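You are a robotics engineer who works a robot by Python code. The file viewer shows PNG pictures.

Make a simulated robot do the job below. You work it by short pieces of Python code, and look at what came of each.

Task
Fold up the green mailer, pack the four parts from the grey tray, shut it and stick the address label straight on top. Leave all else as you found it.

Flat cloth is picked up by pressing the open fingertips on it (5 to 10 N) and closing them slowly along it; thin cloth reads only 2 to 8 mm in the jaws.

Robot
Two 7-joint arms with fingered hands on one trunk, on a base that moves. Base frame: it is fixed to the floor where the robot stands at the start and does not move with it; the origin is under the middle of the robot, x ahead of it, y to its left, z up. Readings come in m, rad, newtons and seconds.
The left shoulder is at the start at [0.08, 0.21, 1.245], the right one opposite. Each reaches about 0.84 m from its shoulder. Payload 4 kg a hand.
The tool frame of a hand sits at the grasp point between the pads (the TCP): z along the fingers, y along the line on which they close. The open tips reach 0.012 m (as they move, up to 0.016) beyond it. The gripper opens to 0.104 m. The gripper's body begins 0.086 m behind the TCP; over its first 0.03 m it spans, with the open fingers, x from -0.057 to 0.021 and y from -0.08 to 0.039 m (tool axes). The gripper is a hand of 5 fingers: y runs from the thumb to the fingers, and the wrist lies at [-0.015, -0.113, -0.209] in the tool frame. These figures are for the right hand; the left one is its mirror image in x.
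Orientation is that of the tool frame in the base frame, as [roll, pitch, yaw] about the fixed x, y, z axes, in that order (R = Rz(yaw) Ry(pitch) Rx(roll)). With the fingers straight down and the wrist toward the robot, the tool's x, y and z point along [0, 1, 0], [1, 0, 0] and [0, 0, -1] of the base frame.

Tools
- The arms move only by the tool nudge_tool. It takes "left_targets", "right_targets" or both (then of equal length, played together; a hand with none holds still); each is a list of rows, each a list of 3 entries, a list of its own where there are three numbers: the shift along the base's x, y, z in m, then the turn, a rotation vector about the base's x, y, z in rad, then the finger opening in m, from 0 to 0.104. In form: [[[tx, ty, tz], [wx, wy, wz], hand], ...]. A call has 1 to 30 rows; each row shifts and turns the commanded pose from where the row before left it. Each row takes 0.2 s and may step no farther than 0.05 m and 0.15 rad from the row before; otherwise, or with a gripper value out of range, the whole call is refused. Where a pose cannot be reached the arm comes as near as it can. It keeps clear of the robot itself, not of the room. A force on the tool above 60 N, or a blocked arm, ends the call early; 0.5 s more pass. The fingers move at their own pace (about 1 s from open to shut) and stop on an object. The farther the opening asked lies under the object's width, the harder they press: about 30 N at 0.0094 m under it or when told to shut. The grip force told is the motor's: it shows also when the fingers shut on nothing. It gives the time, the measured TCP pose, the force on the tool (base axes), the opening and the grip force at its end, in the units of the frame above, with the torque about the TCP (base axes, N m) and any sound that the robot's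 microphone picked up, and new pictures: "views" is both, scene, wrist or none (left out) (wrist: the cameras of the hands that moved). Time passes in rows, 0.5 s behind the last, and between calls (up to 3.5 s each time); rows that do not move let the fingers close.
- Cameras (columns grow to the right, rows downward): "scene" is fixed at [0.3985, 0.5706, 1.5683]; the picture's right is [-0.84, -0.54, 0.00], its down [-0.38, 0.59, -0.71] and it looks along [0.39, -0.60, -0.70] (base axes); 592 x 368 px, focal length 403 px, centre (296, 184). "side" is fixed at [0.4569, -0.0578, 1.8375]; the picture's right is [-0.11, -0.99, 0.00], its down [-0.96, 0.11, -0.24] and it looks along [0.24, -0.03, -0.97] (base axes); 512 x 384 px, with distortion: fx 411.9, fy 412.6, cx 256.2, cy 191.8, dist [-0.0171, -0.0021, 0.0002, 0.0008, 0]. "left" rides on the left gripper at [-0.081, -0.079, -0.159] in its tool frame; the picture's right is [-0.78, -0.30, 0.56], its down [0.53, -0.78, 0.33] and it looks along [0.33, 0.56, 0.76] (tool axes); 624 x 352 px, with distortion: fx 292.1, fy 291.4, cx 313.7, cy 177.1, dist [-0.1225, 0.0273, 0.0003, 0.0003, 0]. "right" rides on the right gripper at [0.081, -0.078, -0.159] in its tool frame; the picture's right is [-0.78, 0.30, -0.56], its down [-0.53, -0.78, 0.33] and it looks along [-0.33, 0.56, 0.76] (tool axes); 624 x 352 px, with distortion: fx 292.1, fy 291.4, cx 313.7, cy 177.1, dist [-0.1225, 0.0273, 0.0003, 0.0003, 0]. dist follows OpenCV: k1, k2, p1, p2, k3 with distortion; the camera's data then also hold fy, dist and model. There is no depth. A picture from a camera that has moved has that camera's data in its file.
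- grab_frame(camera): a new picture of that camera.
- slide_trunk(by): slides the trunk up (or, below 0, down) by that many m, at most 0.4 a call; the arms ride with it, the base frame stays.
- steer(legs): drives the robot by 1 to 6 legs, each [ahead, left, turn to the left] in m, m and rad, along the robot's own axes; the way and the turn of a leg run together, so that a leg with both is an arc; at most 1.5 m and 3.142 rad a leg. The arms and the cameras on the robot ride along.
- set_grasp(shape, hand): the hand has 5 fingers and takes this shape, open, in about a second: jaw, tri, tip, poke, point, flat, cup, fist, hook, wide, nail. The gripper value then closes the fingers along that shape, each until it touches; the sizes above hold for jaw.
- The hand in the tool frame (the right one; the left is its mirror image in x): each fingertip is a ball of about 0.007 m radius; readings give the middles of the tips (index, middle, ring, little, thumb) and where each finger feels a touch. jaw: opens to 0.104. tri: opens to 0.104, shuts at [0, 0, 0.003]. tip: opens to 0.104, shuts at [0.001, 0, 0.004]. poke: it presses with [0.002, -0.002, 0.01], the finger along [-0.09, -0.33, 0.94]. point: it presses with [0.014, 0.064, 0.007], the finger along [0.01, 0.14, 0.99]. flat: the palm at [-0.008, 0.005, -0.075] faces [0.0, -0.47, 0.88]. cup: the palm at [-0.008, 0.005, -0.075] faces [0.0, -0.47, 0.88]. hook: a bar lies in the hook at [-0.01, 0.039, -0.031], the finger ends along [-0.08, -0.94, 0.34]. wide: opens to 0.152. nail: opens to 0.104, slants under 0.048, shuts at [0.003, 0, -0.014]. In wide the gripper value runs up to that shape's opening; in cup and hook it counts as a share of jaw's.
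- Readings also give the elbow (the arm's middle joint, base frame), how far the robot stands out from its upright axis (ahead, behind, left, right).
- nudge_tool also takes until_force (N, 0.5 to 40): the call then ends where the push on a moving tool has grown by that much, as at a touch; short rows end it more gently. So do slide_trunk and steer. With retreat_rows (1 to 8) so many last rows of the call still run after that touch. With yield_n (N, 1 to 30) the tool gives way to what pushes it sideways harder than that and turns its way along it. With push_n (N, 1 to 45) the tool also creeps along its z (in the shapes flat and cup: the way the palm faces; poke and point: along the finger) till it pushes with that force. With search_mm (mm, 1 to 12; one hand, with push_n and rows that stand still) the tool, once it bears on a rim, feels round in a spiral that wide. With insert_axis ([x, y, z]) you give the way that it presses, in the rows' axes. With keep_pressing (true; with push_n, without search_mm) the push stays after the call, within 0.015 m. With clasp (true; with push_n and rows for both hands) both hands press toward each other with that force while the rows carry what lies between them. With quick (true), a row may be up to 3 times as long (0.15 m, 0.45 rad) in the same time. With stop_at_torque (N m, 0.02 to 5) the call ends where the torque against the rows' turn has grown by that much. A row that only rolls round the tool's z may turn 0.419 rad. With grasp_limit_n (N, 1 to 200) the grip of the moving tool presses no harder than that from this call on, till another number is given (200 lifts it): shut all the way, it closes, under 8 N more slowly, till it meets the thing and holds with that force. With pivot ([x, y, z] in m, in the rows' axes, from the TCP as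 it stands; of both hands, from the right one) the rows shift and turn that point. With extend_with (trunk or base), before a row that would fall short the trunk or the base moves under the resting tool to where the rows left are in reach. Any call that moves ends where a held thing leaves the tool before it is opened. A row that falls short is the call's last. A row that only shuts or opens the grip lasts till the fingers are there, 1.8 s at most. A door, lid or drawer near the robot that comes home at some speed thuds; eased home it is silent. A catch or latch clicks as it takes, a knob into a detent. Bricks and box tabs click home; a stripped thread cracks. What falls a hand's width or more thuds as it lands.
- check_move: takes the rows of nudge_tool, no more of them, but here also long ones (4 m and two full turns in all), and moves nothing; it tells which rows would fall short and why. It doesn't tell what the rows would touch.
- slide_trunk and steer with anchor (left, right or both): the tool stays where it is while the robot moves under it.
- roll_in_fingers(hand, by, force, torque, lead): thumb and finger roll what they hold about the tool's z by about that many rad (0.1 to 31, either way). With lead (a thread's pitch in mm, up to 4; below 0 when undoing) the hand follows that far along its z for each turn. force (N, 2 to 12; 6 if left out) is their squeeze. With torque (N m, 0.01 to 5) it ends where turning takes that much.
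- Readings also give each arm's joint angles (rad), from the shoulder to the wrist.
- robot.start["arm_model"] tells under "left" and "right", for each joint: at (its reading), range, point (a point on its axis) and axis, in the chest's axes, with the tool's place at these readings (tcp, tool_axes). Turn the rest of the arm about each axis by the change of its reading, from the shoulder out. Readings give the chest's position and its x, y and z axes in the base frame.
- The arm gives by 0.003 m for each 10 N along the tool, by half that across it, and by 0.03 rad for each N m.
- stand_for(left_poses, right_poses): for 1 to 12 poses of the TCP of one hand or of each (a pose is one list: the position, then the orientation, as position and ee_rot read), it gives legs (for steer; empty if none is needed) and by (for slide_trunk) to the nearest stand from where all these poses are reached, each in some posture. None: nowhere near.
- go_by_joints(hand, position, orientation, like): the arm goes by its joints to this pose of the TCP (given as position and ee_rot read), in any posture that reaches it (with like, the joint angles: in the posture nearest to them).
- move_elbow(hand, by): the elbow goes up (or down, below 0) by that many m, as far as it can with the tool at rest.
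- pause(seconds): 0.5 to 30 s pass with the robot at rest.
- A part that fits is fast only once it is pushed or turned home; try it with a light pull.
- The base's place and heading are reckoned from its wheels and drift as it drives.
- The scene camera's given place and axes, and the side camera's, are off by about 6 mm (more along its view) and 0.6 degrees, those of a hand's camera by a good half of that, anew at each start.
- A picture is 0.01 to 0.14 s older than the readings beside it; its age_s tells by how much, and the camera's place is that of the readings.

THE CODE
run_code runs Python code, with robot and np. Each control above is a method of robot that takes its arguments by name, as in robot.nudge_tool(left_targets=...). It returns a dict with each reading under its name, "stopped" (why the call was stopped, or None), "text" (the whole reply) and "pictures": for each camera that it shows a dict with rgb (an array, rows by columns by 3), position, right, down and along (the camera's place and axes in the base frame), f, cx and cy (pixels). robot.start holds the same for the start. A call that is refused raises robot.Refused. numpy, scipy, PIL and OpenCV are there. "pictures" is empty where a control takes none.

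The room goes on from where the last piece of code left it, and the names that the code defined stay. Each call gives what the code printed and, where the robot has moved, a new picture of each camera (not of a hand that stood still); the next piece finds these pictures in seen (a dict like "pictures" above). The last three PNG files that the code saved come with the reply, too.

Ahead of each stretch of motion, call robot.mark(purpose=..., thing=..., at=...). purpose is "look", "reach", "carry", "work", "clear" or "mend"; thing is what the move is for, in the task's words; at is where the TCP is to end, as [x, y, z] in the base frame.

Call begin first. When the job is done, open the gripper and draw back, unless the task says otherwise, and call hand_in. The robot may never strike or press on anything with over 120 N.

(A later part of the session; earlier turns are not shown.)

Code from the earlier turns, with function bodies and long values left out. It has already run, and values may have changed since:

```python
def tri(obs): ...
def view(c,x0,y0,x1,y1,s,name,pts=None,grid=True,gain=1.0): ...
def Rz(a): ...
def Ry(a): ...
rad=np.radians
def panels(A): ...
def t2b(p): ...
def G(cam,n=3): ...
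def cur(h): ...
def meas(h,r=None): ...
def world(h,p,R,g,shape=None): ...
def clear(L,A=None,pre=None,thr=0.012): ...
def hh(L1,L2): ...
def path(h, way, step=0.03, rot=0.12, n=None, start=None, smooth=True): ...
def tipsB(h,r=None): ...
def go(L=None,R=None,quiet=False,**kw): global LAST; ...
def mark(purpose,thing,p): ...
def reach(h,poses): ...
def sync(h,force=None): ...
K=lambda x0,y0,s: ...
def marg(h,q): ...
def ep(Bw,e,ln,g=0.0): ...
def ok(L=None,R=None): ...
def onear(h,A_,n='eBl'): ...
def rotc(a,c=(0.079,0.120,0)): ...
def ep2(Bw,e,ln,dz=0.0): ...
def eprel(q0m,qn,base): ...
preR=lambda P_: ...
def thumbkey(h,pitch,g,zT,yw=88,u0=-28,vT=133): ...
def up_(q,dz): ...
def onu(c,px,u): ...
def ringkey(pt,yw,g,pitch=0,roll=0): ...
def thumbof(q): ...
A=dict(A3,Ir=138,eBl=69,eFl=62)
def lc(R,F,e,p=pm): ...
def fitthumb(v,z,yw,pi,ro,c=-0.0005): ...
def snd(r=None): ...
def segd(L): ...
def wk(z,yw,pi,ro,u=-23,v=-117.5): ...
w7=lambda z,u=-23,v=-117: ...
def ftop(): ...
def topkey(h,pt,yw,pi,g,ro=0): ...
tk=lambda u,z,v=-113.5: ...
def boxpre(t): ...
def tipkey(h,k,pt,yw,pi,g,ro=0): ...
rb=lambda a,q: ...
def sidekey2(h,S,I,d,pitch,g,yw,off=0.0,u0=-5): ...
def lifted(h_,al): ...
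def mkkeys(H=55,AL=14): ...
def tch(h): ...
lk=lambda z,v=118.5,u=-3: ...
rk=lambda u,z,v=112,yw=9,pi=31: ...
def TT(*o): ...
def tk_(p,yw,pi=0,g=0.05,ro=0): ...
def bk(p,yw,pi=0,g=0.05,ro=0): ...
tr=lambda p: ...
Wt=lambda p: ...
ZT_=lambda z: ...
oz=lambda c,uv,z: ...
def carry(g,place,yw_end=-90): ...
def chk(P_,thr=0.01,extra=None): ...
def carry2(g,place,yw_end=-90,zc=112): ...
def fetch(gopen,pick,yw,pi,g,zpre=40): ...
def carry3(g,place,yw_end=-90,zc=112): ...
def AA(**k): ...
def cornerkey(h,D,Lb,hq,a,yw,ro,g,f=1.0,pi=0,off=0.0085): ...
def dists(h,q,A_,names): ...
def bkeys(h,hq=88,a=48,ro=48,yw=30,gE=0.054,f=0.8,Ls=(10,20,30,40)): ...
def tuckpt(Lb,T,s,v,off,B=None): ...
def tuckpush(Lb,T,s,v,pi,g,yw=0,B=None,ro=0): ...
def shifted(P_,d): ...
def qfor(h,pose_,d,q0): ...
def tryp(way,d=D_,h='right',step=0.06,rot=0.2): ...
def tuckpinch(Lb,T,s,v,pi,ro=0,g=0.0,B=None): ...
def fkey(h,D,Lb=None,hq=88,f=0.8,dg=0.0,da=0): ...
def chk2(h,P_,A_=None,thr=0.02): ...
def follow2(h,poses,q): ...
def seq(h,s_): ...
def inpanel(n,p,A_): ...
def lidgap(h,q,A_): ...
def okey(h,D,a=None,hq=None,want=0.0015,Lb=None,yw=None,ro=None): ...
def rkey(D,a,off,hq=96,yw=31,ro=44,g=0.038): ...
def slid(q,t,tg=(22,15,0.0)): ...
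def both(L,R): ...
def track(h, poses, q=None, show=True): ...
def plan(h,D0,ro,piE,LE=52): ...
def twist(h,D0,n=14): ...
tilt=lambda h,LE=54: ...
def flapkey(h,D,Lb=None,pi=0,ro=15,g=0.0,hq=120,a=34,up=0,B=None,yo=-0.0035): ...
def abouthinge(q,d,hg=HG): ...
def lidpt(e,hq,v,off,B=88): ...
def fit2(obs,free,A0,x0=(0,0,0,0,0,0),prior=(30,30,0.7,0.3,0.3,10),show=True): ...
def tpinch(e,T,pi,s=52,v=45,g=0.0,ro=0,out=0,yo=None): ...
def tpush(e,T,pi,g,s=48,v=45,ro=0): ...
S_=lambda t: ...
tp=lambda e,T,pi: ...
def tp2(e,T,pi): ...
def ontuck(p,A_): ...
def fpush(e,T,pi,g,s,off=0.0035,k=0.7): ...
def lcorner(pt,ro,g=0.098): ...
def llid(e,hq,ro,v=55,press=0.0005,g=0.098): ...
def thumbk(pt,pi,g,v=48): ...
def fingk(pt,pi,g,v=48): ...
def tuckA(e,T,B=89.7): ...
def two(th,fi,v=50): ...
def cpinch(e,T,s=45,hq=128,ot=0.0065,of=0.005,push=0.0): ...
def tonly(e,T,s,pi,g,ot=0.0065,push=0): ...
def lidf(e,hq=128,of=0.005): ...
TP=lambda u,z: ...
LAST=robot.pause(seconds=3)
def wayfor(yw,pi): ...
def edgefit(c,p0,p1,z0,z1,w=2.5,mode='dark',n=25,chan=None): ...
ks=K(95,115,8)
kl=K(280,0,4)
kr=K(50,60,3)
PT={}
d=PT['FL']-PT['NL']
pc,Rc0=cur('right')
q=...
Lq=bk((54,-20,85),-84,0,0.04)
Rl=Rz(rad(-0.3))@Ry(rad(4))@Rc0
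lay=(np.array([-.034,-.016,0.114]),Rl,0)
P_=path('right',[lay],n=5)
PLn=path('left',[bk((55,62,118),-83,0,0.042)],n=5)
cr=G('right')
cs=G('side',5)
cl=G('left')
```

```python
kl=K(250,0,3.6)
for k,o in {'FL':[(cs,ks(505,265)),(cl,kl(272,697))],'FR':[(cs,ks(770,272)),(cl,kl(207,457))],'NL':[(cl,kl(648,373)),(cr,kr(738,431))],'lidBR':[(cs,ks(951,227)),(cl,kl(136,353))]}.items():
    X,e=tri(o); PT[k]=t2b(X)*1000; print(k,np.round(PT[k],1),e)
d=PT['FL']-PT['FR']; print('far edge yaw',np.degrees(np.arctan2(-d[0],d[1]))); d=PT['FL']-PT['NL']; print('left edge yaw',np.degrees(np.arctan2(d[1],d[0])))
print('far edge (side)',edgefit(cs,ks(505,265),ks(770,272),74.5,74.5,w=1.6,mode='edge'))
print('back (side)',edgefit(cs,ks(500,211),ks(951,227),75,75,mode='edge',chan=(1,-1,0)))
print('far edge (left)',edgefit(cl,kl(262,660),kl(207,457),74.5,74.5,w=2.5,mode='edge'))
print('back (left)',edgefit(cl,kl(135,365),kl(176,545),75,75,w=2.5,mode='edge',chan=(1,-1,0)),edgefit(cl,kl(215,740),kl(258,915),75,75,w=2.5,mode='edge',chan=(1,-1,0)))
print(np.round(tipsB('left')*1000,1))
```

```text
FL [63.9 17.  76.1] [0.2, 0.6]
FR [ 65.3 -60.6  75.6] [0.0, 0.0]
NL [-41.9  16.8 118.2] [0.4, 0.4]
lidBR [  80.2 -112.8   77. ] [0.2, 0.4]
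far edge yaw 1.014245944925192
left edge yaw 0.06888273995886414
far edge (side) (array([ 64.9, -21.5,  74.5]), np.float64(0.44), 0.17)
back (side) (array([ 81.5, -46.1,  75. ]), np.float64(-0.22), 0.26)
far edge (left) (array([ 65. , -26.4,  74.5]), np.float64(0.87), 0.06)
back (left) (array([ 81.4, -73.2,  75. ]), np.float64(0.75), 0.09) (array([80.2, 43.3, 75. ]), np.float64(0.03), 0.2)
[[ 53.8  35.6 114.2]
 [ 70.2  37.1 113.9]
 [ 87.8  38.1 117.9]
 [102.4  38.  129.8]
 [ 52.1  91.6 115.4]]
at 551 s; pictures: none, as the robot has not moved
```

```python
PLn=path('left',[bk((55,5,112),-84,0,0.04),bk((55,-21.5,101),-84,0,0.04),bk((55,-21.5,92),-84,0,0.04)],n=6)
P_=path('right',[(lay[0]+[-0.003,0,0],Rz(rad(-0.3))@Rl,0)],n=6)
print(both(PLn,P_)[0])
mark('reach','address label',np.array([.055,-.0215,.085]))
go(PLn,P_,views='none')
mark('work','address label',np.array([.055,-.0215,.085]))
go(path('left',[bk((55,-21.5,78),-84,0,0.04)],n=4),None,until_force=3,views='none')
q=cur('left'); go([(q[0],q[1],0.04)]*4,None,push_n=8,keep_pressing=True,views='none')
print(tch('left'))
cr=G('right'); cs=G('side',5); cc=G('scene'); cl=G('left')
view(cs,95,115,235,240,8,'s.png',gain=1.1)
view(cl,250,50,580,350,3.6,'l.png',gain=1.1)
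view(cr,50,60,450,352,3,'r.png',gain=1.3)
```

```text
every row is in reach
t 553.4 stopped None {'right_touch': [[0.0054, -0.0016, 0.0032], [-0.0106, -0.0006, 0.0029], None, None, [-0.0004, -0.0011, 0.003]]}
  left p [ 56.6 -22.   92.1] err [ 1.6 -0.5  0.1] 0.4deg F [ 0.3  0.1 -0.7] gap 0.0397 grip 0.2 elbow z 0.47
  right p [-36.4 -18.2 113.9] err [ 0.6 -2.2 -0.1] 0.2deg F [-0.   0.3 -1. ] gap 0.0002 grip 9.7 elbow z 0.14
t 554.7 stopped stopped in row 4 (left hand): the force on the tool changed by as much as was asked; the commanded pose now lies on the row's line, as far along as the tool got {'left_touch': [None, None, None, None, [-0.0042, -0.0327, 0.0125]], 'right_touch': [[0.0059, -0.0012, 0.0034], [-0.0116, -0.0004, 0.0028], None, None, [-0.0007, -0.0016, 0.0023]]}
  left p [ 55.4 -21.7  86.5] err [0. 0. 0.] 0.0deg F [ 1.1 -1.   0.2] gap 0.0398 grip 0.1 elbow z 0.47
  right p [-36.3 -18.2 113.9] err [ 0.7 -2.2 -0.1] 0.2deg F [0.2 0.7 0.1] gap 0.0002 grip 10.5 elbow z 0.14
t 556.0 stopped None {'left_mean force': [-0.64, -0.04, 5.56], 'left_touch': [[-0.0102, 0.0283, 0.0115], None, None, None, [-0.0041, -0.0309, 0.0119]], 'right_mean force': [1.52, -0.45, -1.52], 'right_touch': [[0.0056, -0.0007, 0.0037], [-0.0124, -0.0001, 0.0026], None, None, [0.0009, -0.0003, 0.0041]]}
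  left p [ 56.5 -21.4  85.4] err [-0.1 -0.   1.7] 0.0deg F [-0.6 -0.3  7.1] gap 0.0407 grip 0.2 elbow z 0.47
  right p [-36.1 -18.2 113.5] err [ 0.9 -2.2 -0.5] 0.1deg F [ 1.   0.6 -1.8] gap 0.0002 grip 10.0 elbow z 0.14
[array([ 49.4, -50.7,  73.8]), None, None, None, array([49.1,  8.8, 73.5])]
at 556 s; pictures: scene, right, left, side, s.png, l.png, r.png
```

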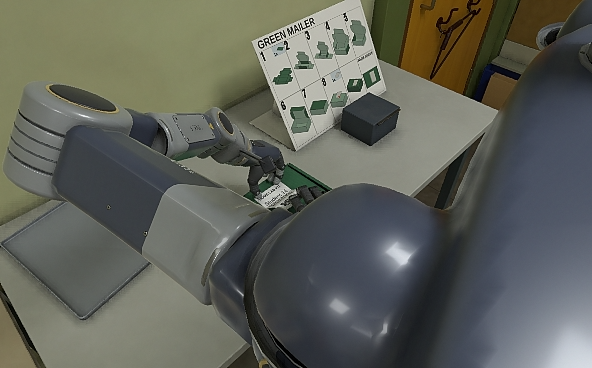

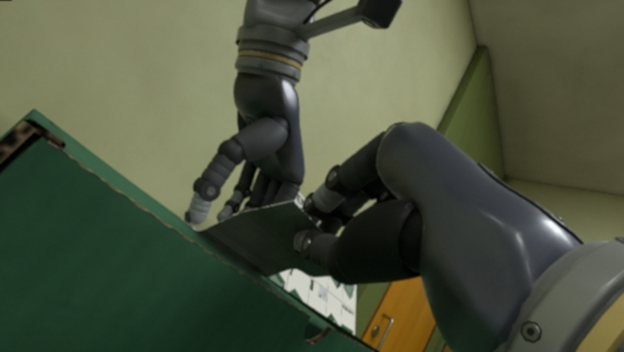

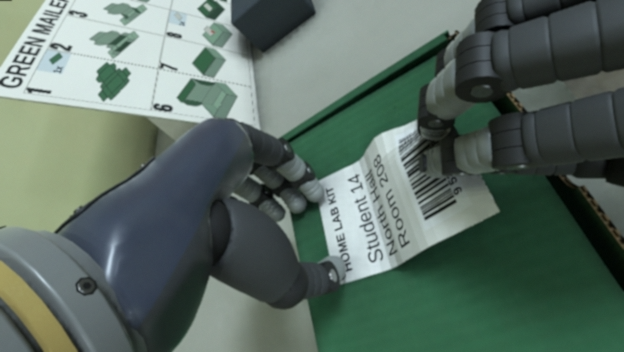

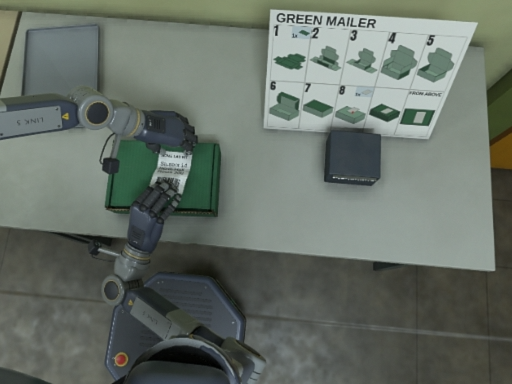

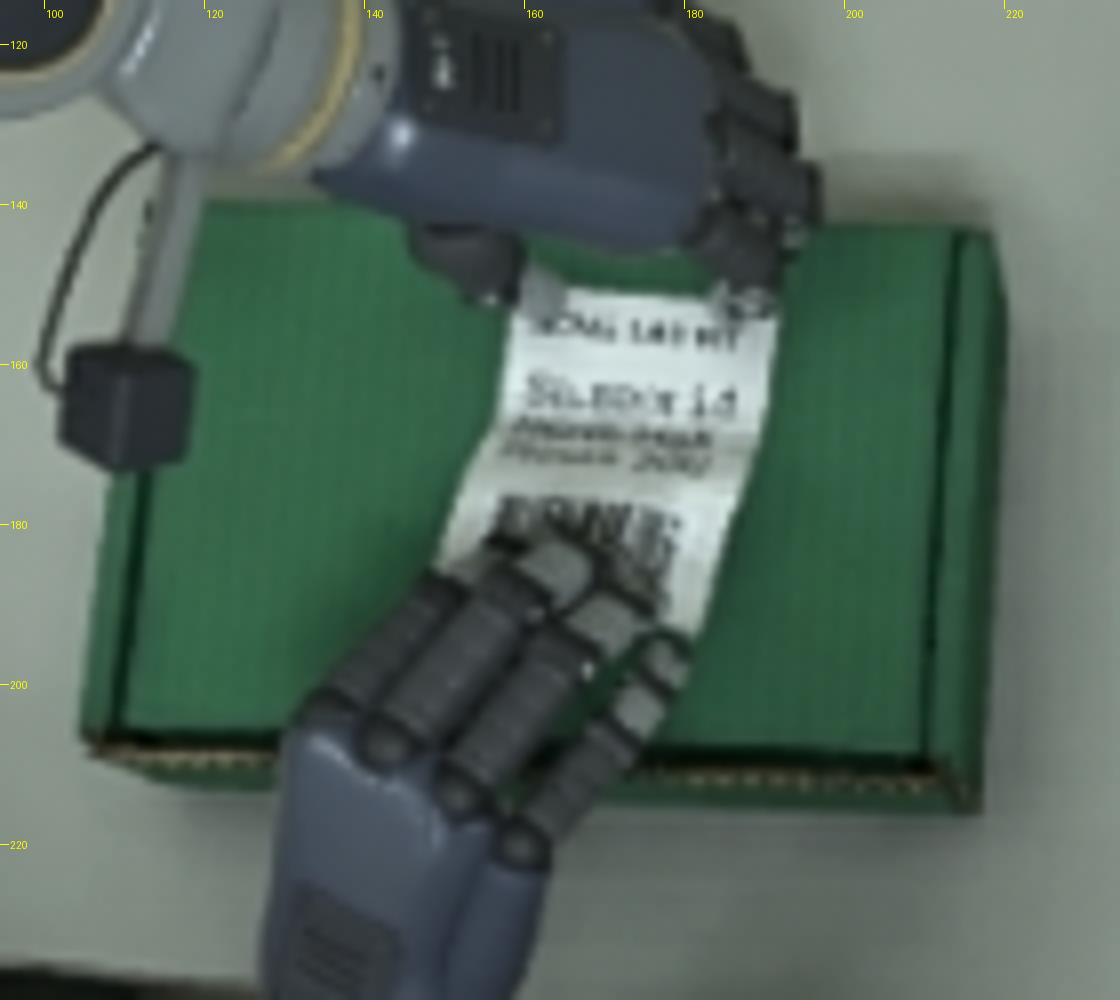

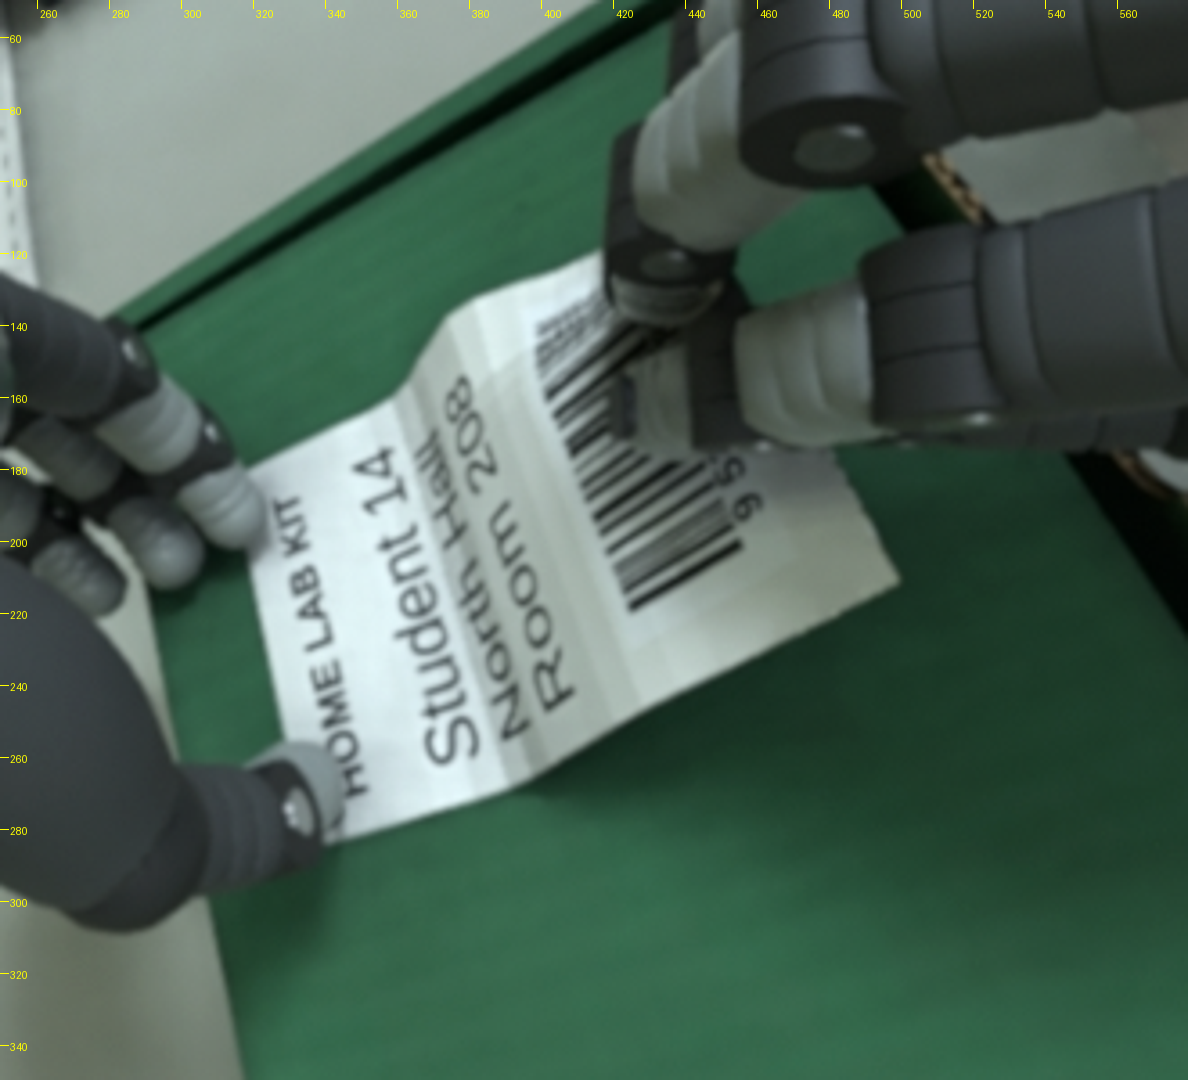

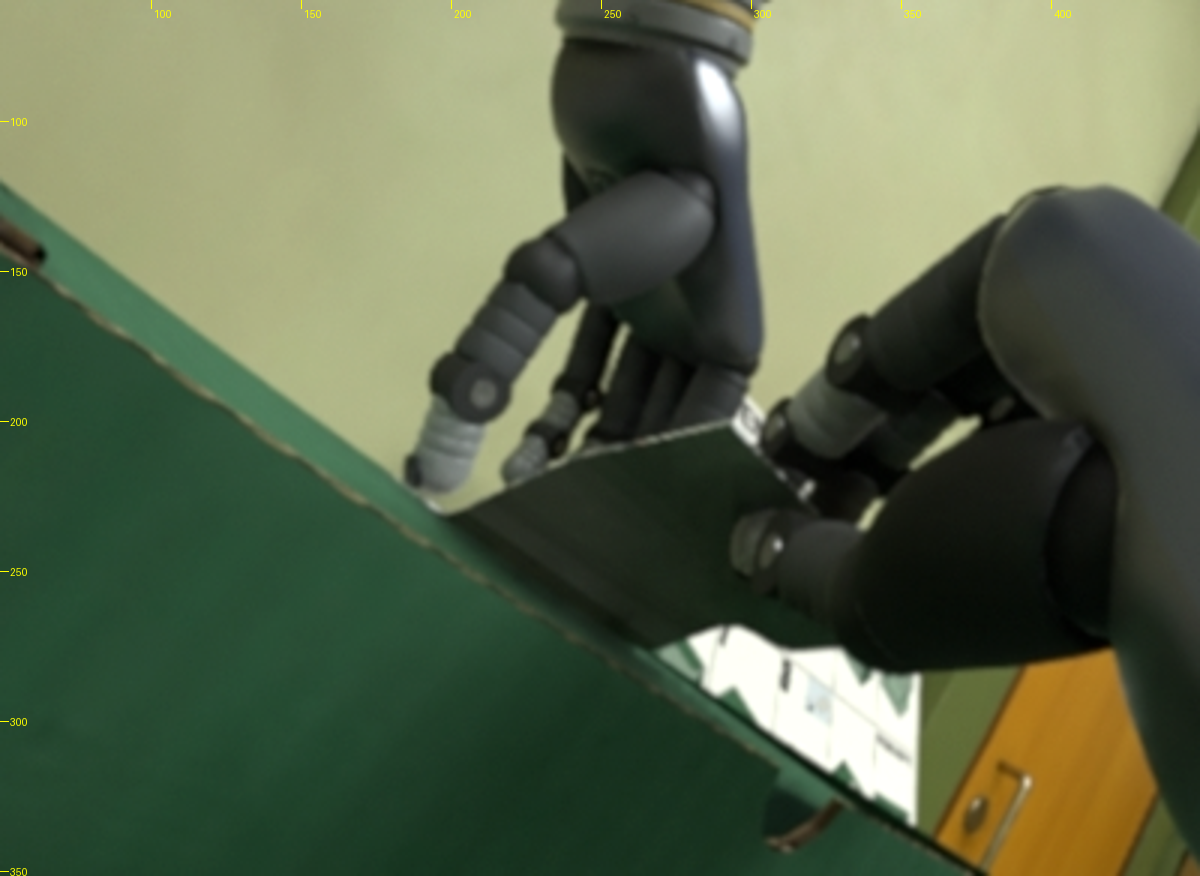

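```python
kl=K(250,50,3.6)
print('far edge (side)',edgefit(cs,ks(570,288),ks(705,295),74.5,74.5,w=1.6,mode='edge'))
print('far edge (left)',edgefit(cl,kl(249,570),kl(286,740),74.5,74.5,w=2.5,mode='edge'))
print('left edge (left)',edgefit(cl,kl(345,840),kl(505,790),74.5,74.2,w=2.5,mode='edge'))
print('right edge (left)',edgefit(cl,kl(255,466),kl(388,400),74.5,74.2,w=2.5,mode='edge'))
print('back (left)',edgefit(cl,kl(150,600),kl(178,750),75,75,w=2.5,mode='edge',chan=(1,-1,0)),edgefit(cl,kl(208,900),kl(243,1075),75,75,w=2.5,mode='edge',chan=(1,-1,0)))
print('right gap (left)',edgefit(cl,kl(150,320),kl(660,8),75,72,w=4))
print('right gap (side)',edgefit(cs,ks(957,230),ks(927,756),75,72))
print(LAST['right_joint angles'])
```

```text
far edge (side) (array([ 57.2, -22.1,  74.5]), np.float64(-2.74), 0.25)
far edge (left) (array([ 56.1, -23.8,  74.5]), np.float64(-2.23), 0.03)
left edge (left) (array([34.6, 14.2, 74.3]), np.float64(-2.25), 0.03)
right edge (left) (array([ 32.6, -62.3,  74.3]), np.float64(-2.74), 0.05)
back (left) (array([ 80.1, -28.8,  75. ]), np.float64(-0.59), 0.14) (array([79.4, 31.4, 75. ]), np.float64(-0.16), 0.16)
right gap (left) (array([  -2.7, -113. ,   73.5]), np.float64(0.34), 0.08)
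right gap (side) (array([   1.3, -114. ,   73.5]), np.float64(-0.09), 0.18)
[-1.127, -0.103, 0.0, 1.36, -1.936, -1.592, 1.77]
at 556 s; pictures: none, as the robot has not moved
```

```python
PLn=path('left',[bk((55.5,-21.5,91),-84,0,0.04),bk((45,-23,95),-84,0,0.04)],n=3)
ok(L=PLn)
mark('work','address label',np.array([.045,-.023,.085]))
go(PLn,None,views='none')
cr=G('right'); cs=G('side',5); cl=G('left')
view(cs,95,115,235,240,8,'s.png',gain=1.1)
view(cl,250,50,580,350,3.6,'l.png',gain=1.1)
view(cr,50,60,450,352,3,'r.png',gain=1.3)
```

```text
t 557.0 stopped None {'right_touch': [[0.0059, -0.0011, 0.003], [-0.0108, -0.0003, 0.0026], None, None, [0.0009, -0.0012, 0.004]]}
  left p [ 45.1 -23.5  93.8] err [ 0.1 -0.5 -1.2] 0.2deg F [-0.1  0.3 -0.6] gap 0.0391 grip 0.1 elbow z 0.48
  right p [-36.6 -18.2 114. ] err [ 0.4 -2.2 -0. ] 0.2deg F [0.3 0.3 0.5] gap 0.0002 grip 10.6 elbow z 0.14
at 557 s; pictures: scene, left, side, s.png, l.png, r.png
```

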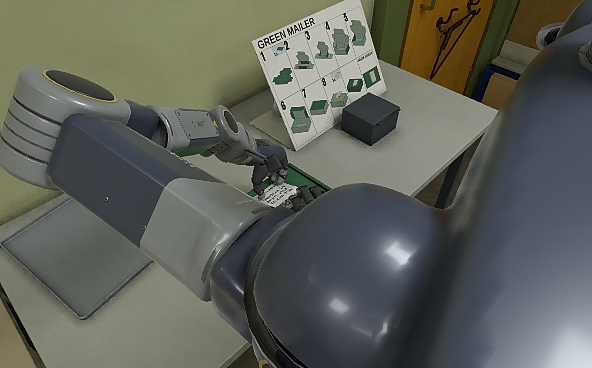

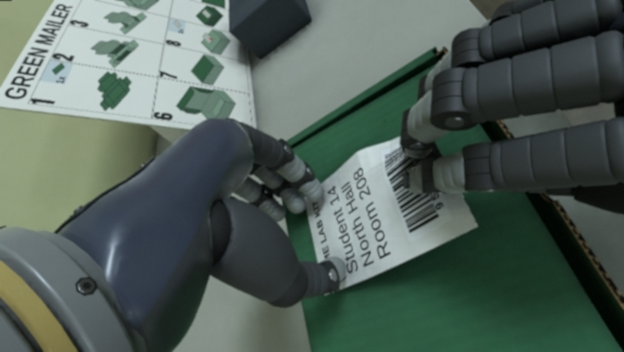

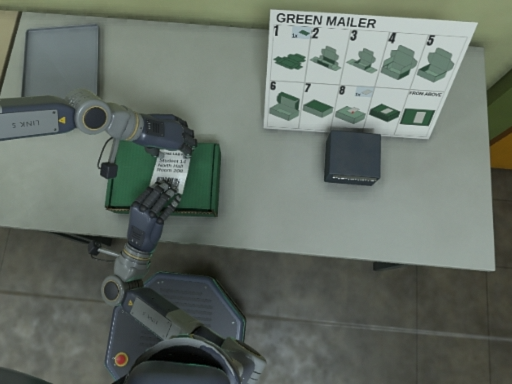

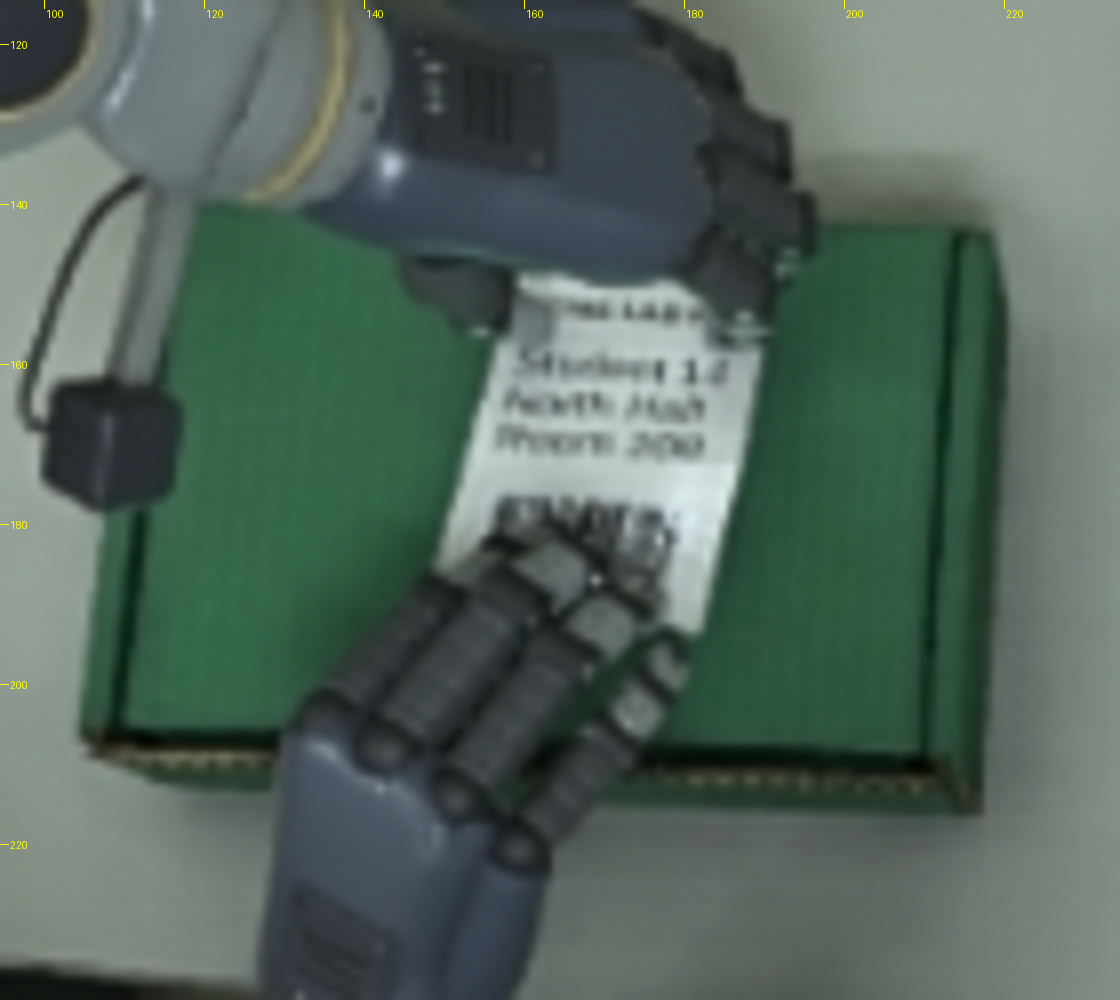

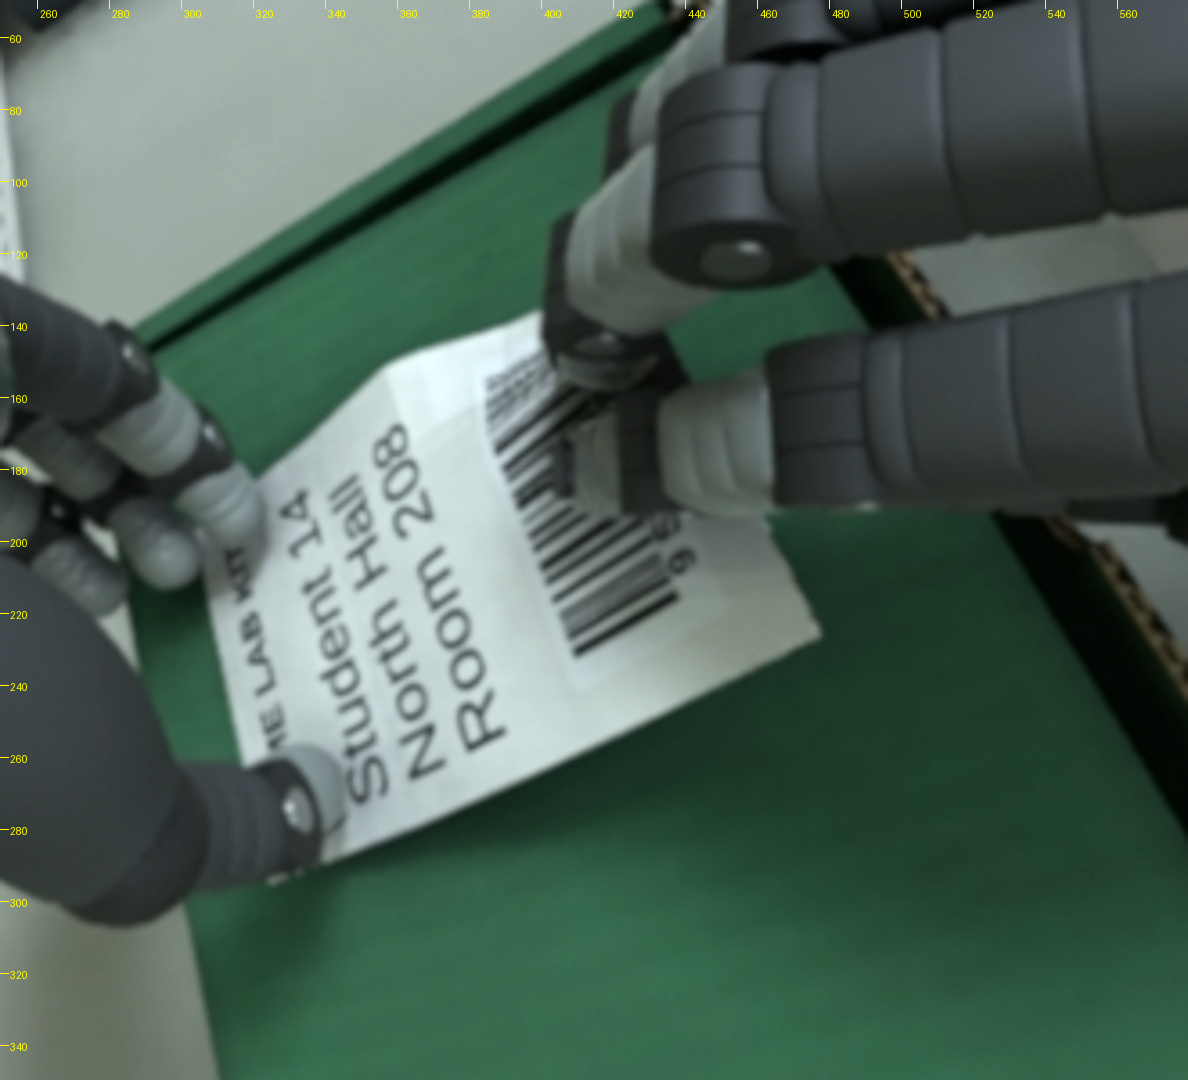

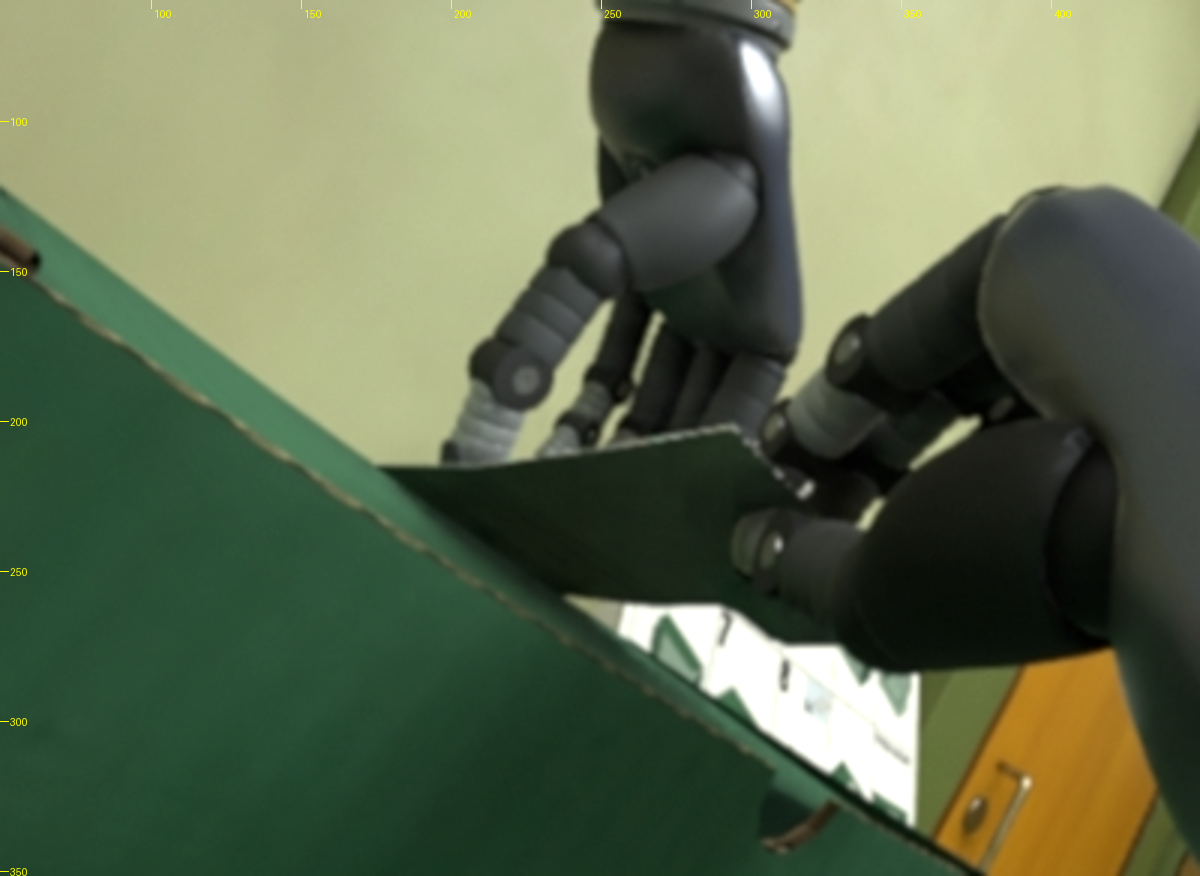

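```python
print('far edge (left)',edgefit(cl,kl(204,590),kl(243,762),74.5,74.5,w=2.5,mode='edge'))
print('far edge (side)',edgefit(cs,ks(515,271),ks(560,273),74.5,74.5,w=1.6,mode='edge'))
print('back (left)',edgefit(cl,kl(128,622),kl(140,675),75,75,w=2.5,mode='edge',chan=(1,-1,0)),edgefit(cl,kl(187,912),kl(220,1075),75,75,w=2.5,mode='edge',chan=(1,-1,0)))
for k,o in {'FL':[(cl,kl(268,886)),(cr,kr(372,465))],'NL':[(cl,kl(823,636)),(cr,kr(734,424))],'kinkR':[(cl,kl(384,367)),(cr,kr(722,604))]}.items():
    X,e=tri(o); PT[k]=t2b(X)*1000; print(k,np.round(PT[k],1),e)
d=PT['FL']-PT['NL']; print('left edge yaw',np.degrees(np.arctan2(d[1],d[0])))
pc,Rc0=cur('right'); pm,_=meas('right')
for du,dz,dp in [(9,0,0),(9,-2,3),(8,-4,6),(7,-6,9)]:
    q=(pm+[du/1000,0,dz/1000],Ry(rad(dp))@Rc0,0)
    print(du,dz,dp,{k:v for k,v in clear(world('right',*q),A,thr=0.02).items() if k!='base'},hh(world('right',q[0],q[1],0.016),world('left',*bk((45,-23,85),-84,0,0.04))))
```

```text
far edge (left) (array([ 59.8, -27.5,  74.5]), np.float64(-0.27), 0.05)
far edge (side) (array([62.3,  7.8, 74.5]), np.float64(2.27), 0.15)
back (left) (array([ 79.5, -41.4,  75. ]), np.float64(-4.19), 0.25) (array([78.9, 30.4, 75. ]), np.float64(0.8), 0.12)
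FL [60.6 15.8 74.7] [1.0, 0.9]
NL [-45.6  18.1 119. ] [1.7, 1.3]
kinkR [ -0.4 -59.1  97.5] [0.9, 0.8]
left edge yaw -1.244085092156568
9 0 0 {'F': 'thumb 10', 'L': 'thumb 9', 'T': 'thumb 8'} index-thumb 39
9 -2 3 {'F': 'thumb 9', 'L': 'thumb 10', 'T': 'thumb 8'} index-thumb 39
8 -4 6 {'F': 'thumb 9', 'L': 'thumb 10', 'T': 'thumb 9'} index-thumb 40
7 -6 9 {'F': 'thumb 8', 'L': 'thumb 11', 'T': 'thumb 9'} index-thumb 40
at 557 s; pictures: none, as the robot has not moved
```

```python
qR=(pc+[0.0085,0.0,-0.004],Rz(rad(0.5))@Ry(rad(6))@Rc0,0)
P_=path('right',[(pc+[0.005,0.0,-0.002],Rz(rad(0.3))@Ry(rad(3))@Rc0,0),qR],n=4)
PLn=path('left',[bk((45,-23,86.2),-84,0,0.04)],n=4)
print(both(PLn,P_)[0])
mark('work','address label',np.array([.045,-.023,.086]))
go(PLn,P_,views='none'); print(tch('left'))
cr=G('right'); cs=G('side',5); cl=G('left')
view(cs,95,115,235,240,8,'s.png',gain=1.1)
view(cl,250,50,580,350,3.6,'l.png',gain=1.1)
view(cr,50,60,450,352,3,'r.png',gain=1.3)
```

```text
every row is in reach
t 558.2 stopped None {'left_touch': [[-0.0091, 0.0281, 0.0117], [0.0148, 0.0253, 0.0116], None, None, [-0.0039, -0.0323, 0.0122]], 'right_touch': [[0.0062, -0.0009, 0.0025], [-0.0111, -0.0001, 0.0027], None, None, [0.0002, -0.0017, 0.0023]]}
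  left p [ 44.6 -23.9  84.4] err [-0.4 -0.9 -1.8] 0.2deg F [ 1.3 -0.   4. ] gap 0.0391 grip 0.0 elbow z 0.47
  right p [-26.1 -16.6 110.3] err [ 2.4 -0.6  0.3] 0.3deg F [-1.5  0.5  1.5] gap 0.0002 grip 10.3 elbow z 0.14
[array([ 38.4, -52.8,  72.7]), array([ 61.9, -47.6,  72.8]), None, None, array([37.5,  7.9, 72.1])]
at 558 s; pictures: scene, right, left, side, s.png, l.png, r.png
```

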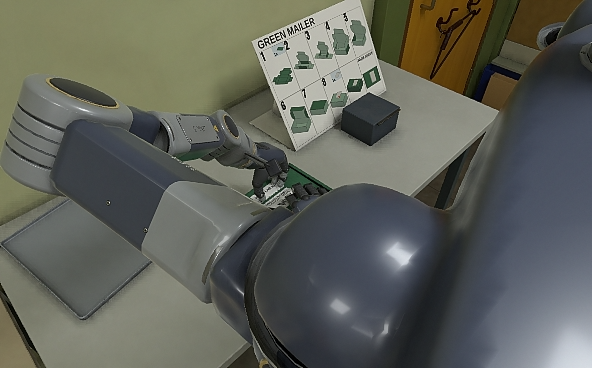

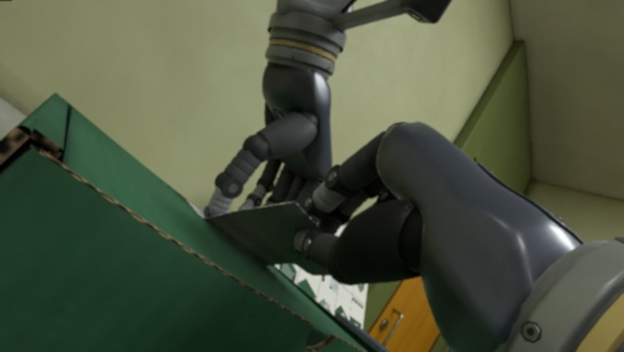

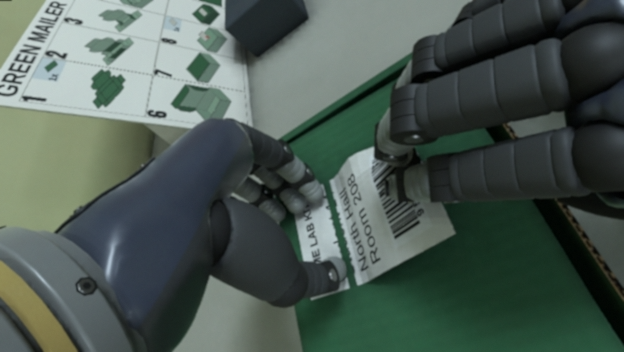

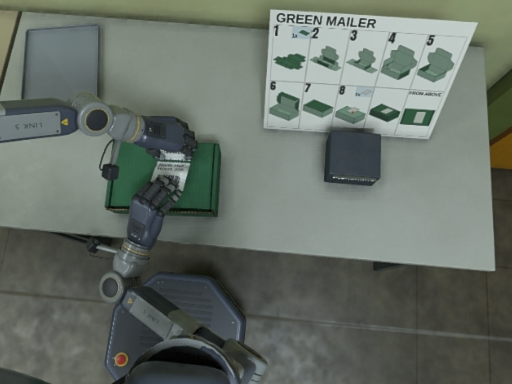

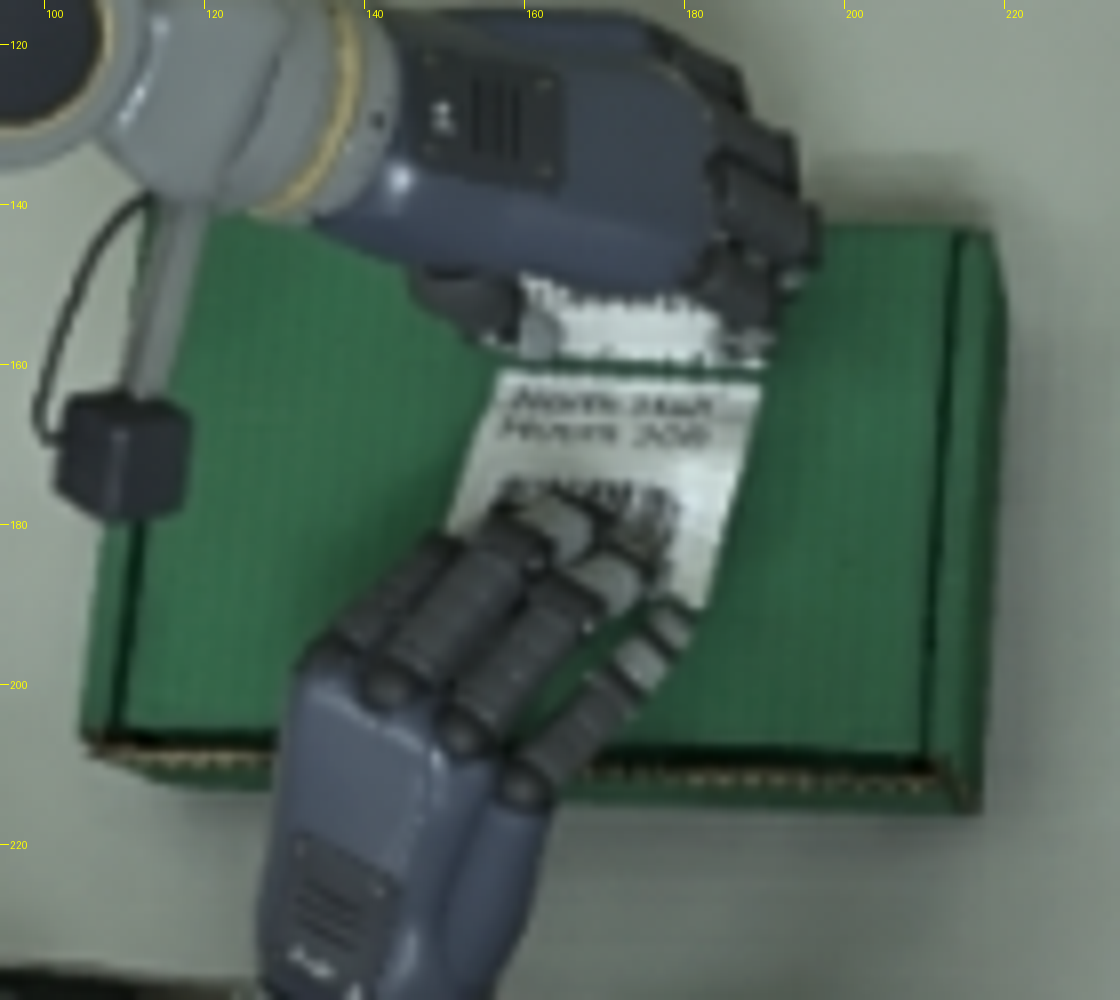

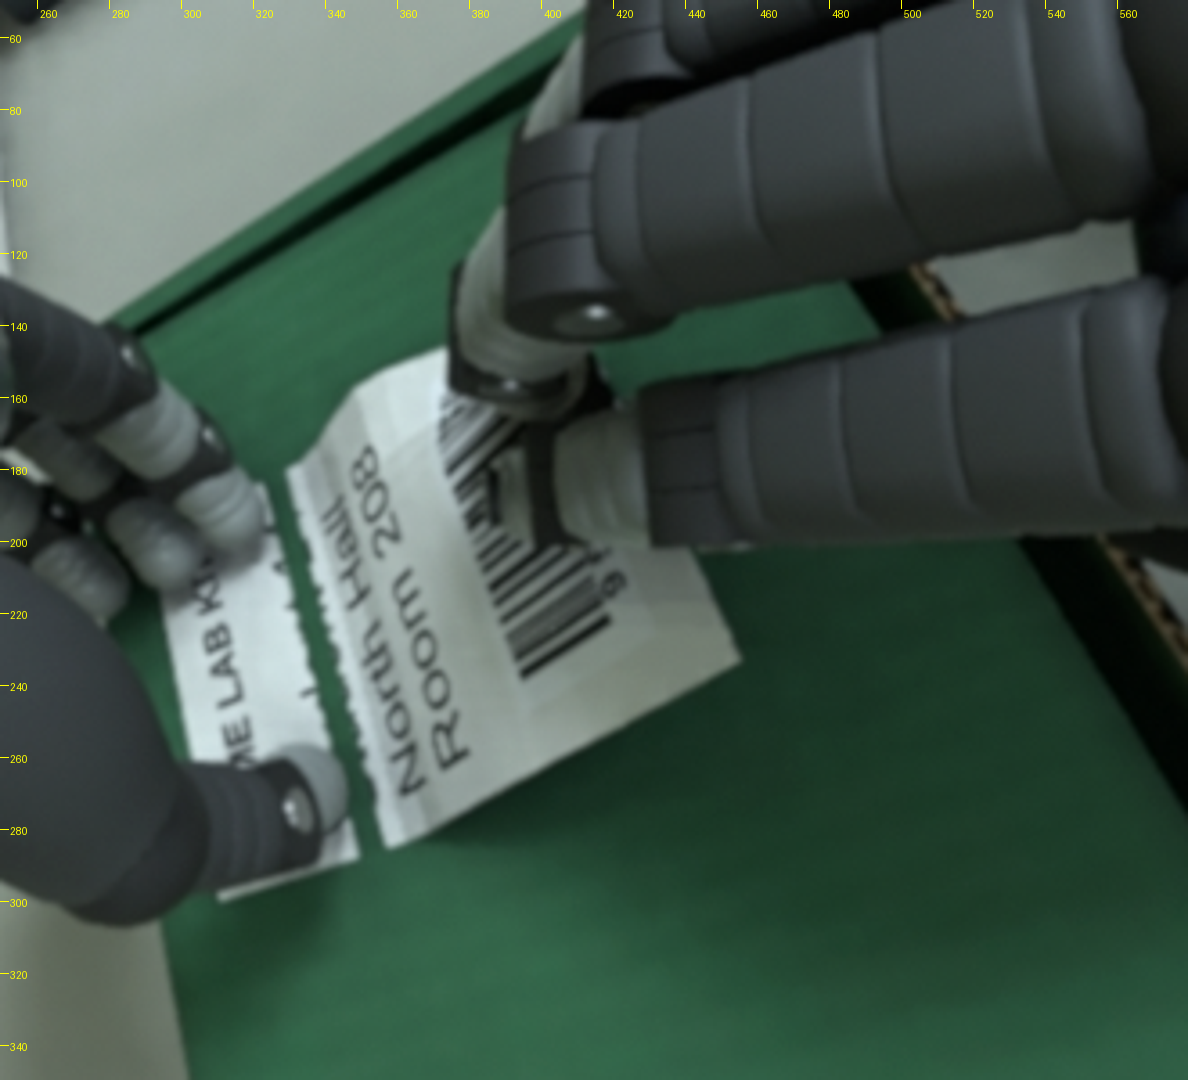

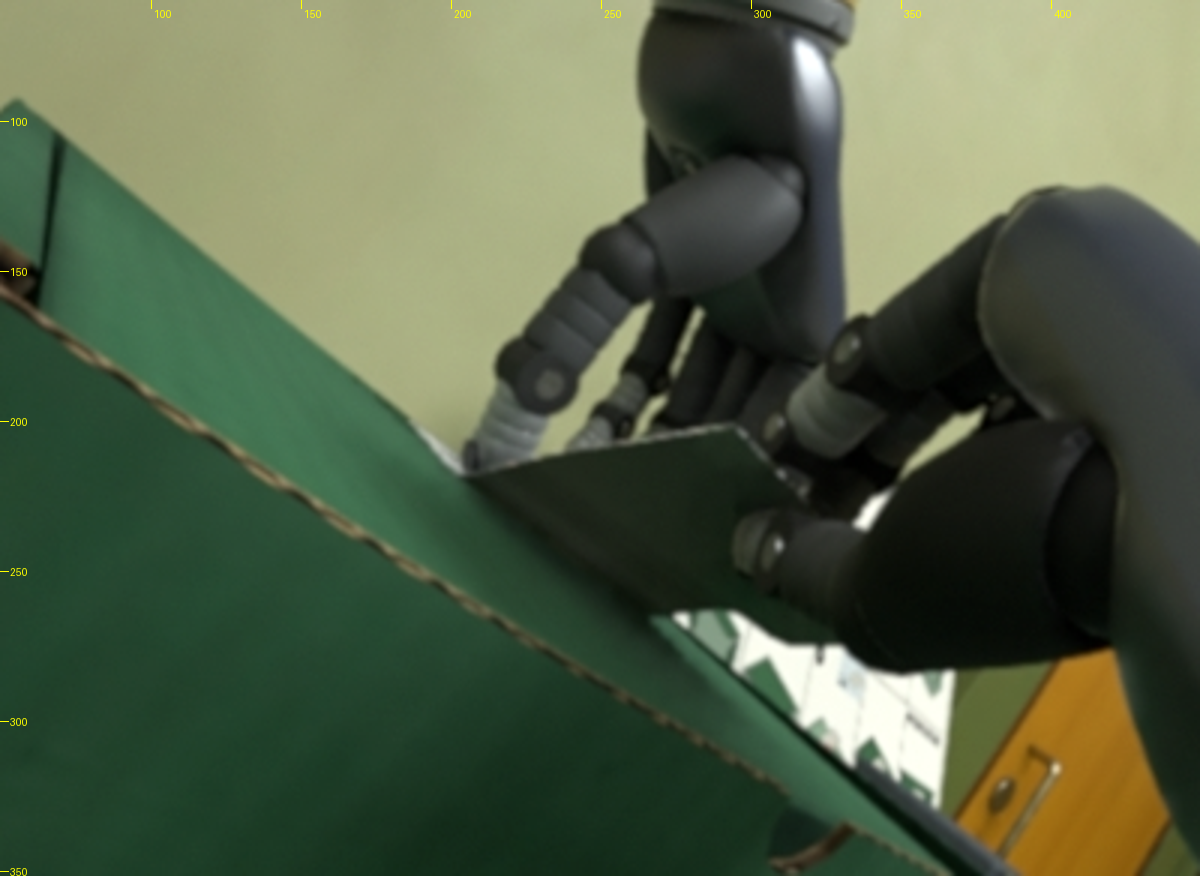

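```python
print('far edge (left)',edgefit(cl,kl(163,622),kl(192,758),74,74,w=2.5,mode='edge'))
print('left edge (left)',edgefit(cl,kl(222,901),kl(358,858),74,73.5,w=1.5,mode='edge'))
print('back (left)',edgefit(cl,kl(159,925),kl(188,1075),75,75,w=2.5,mode='edge',chan=(1,-1,0)))
print('right gap (left)',edgefit(cl,kl(145,325),kl(520,100),75,72.5,w=4))
pc,Rc0=cur('right')
way=[(pc+[-0.004,0,0.0],Rc0,0.016),(pc+[-0.030,0,0.002],Rc0,0.022),(pc+[-0.065,0,0.008],Ry(rad(8))@Rc0,0.024)]
P_=path('right',way,n=7); chk2('right',P_)
```

```text
far edge (left) (array([ 66.1, -28.1,  74. ]), np.float64(-0.58), 0.05)
left edge (left) (array([51.2, 14. , 73.7]), np.float64(-0.82), 0.05)
back (left) (array([79.4, 27.9, 75. ]), np.float64(0.37), 0.14)
right gap (left) (array([   3.2, -115.1,   73.8]), np.float64(0.4), 0.07)
   [-31. -16. 110.] 0.008 {'F': 'thumb 8', 'L': 'thumb 11', 'T': 'thumb 9'}
   [-35. -16. 110.] 0.016 {'F': 'thumb 7', 'L': 'thumb 12', 'T': 'thumb 10'}
   [-45. -16. 111.] 0.019 {'F': 'thumb 9', 'L': 'thumb 13', 'T': 'thumb 12'}
   [-57. -16. 112.] 0.022 {'F': 'thumb 10', 'L': 'thumb 14', 'T': 'thumb 13'}
   [-69. -16. 114.] 0.023 {'F': 'thumb 12', 'L': 'thumb 16', 'T': 'thumb 15'}
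   [-81. -16. 116.] 0.023 {'F': 'thumb 15'}
   [-93. -16. 118.] 0.024 {}
right 7 ['every row is in reach']
at 558 s; pictures: scene, side
```

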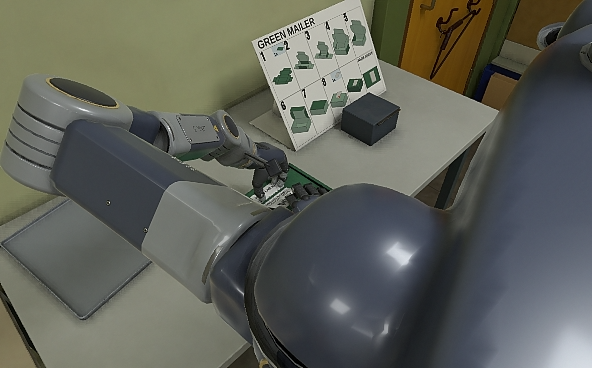

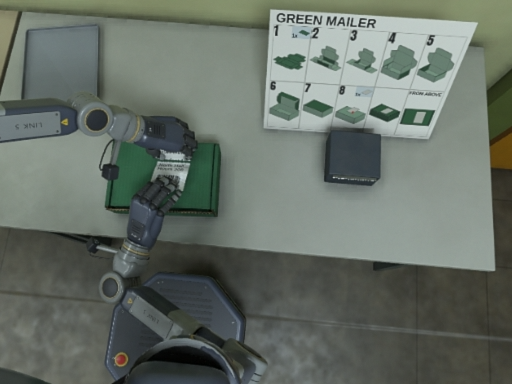

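```python
sync('left'); q=cur('left')
mark('work','address label',q[0])
go([(q[0],q[1],0.04)]*2,None,push_n=5,keep_pressing=True,views='none')
way=[(pc+[-0.001,0,0.0],Rc0,0.016),(pc+[-0.008,0,0.0],Rc0,0.02),(pc+[-0.020,0,0.001],Rc0,0.02),(pc+[-0.032,0,0.002],Ry(rad(2))@Rc0,0.02),(pc+[-0.043,0,0.003],Ry(rad(5))@Rc0,0.02),(pc+[-0.052,0,0.005],Ry(rad(9))@Rc0,0.02)]
mark('clear','address label',way[-1][0])
go(None,way,views='none'); print(tch('left'))
cr=G('right'); cs=G('side',5); cl=G('left')
view(cs,95,115,235,240,8,'s.png',gain=1.1)
view(cl,250,50,580,350,3.6,'l.png',gain=1.1)
view(cr,50,60,450,352,3,'r.png',gain=1.3)
```

```text
t 559.1 stopped None {'left_mean force': [-0.45, -0.22, 4.46], 'left_touch': [[-0.01, 0.0287, 0.0123], [0.0144, 0.0246, 0.0116], None, None, [-0.0044, -0.0326, 0.0118]], 'right_mean force': [-1.07, 0.43, 0.77], 'right_touch': [[0.006, -0.001, 0.0034], [-0.0108, 0.0004, 0.0031], None, None, [0.0002, -0.0012, 0.0036]]}
  left p [ 42.9 -24.9  84.4] err [-0.1 -0.   1.3] 0.0deg F [-0.9  0.6  6.5] gap 0.0391 grip 0.1 elbow z 0.47
  right p [-26.3 -16.7 110. ] err [ 2.2 -0.7 -0. ] 0.4deg F [-1.6 -0.  -0.1] gap 0.0002 grip 9.9 elbow z 0.14
t 561.5 stopped None {'left_touch': [None, [0.0136, 0.0259, 0.0124], None, None, None]}
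  left p [ 42.6 -24.8  84.2] err [-0.3  0.   1.1] 0.1deg F [-1.3 -1.5  3.7] gap 0.0412 grip 0.0 elbow z 0.47
  right p [-79.7 -15.8 115.1] err [0.8 0.2 0.1] 0.5deg F [0.9 0.1 0. ] gap 0.0207 grip 0.1 elbow z 0.15
[None, array([ 58.6, -49.3,  71.8]), None, None, None]
at 561 s; pictures: scene, right, side, s.png, l.png, r.png
```

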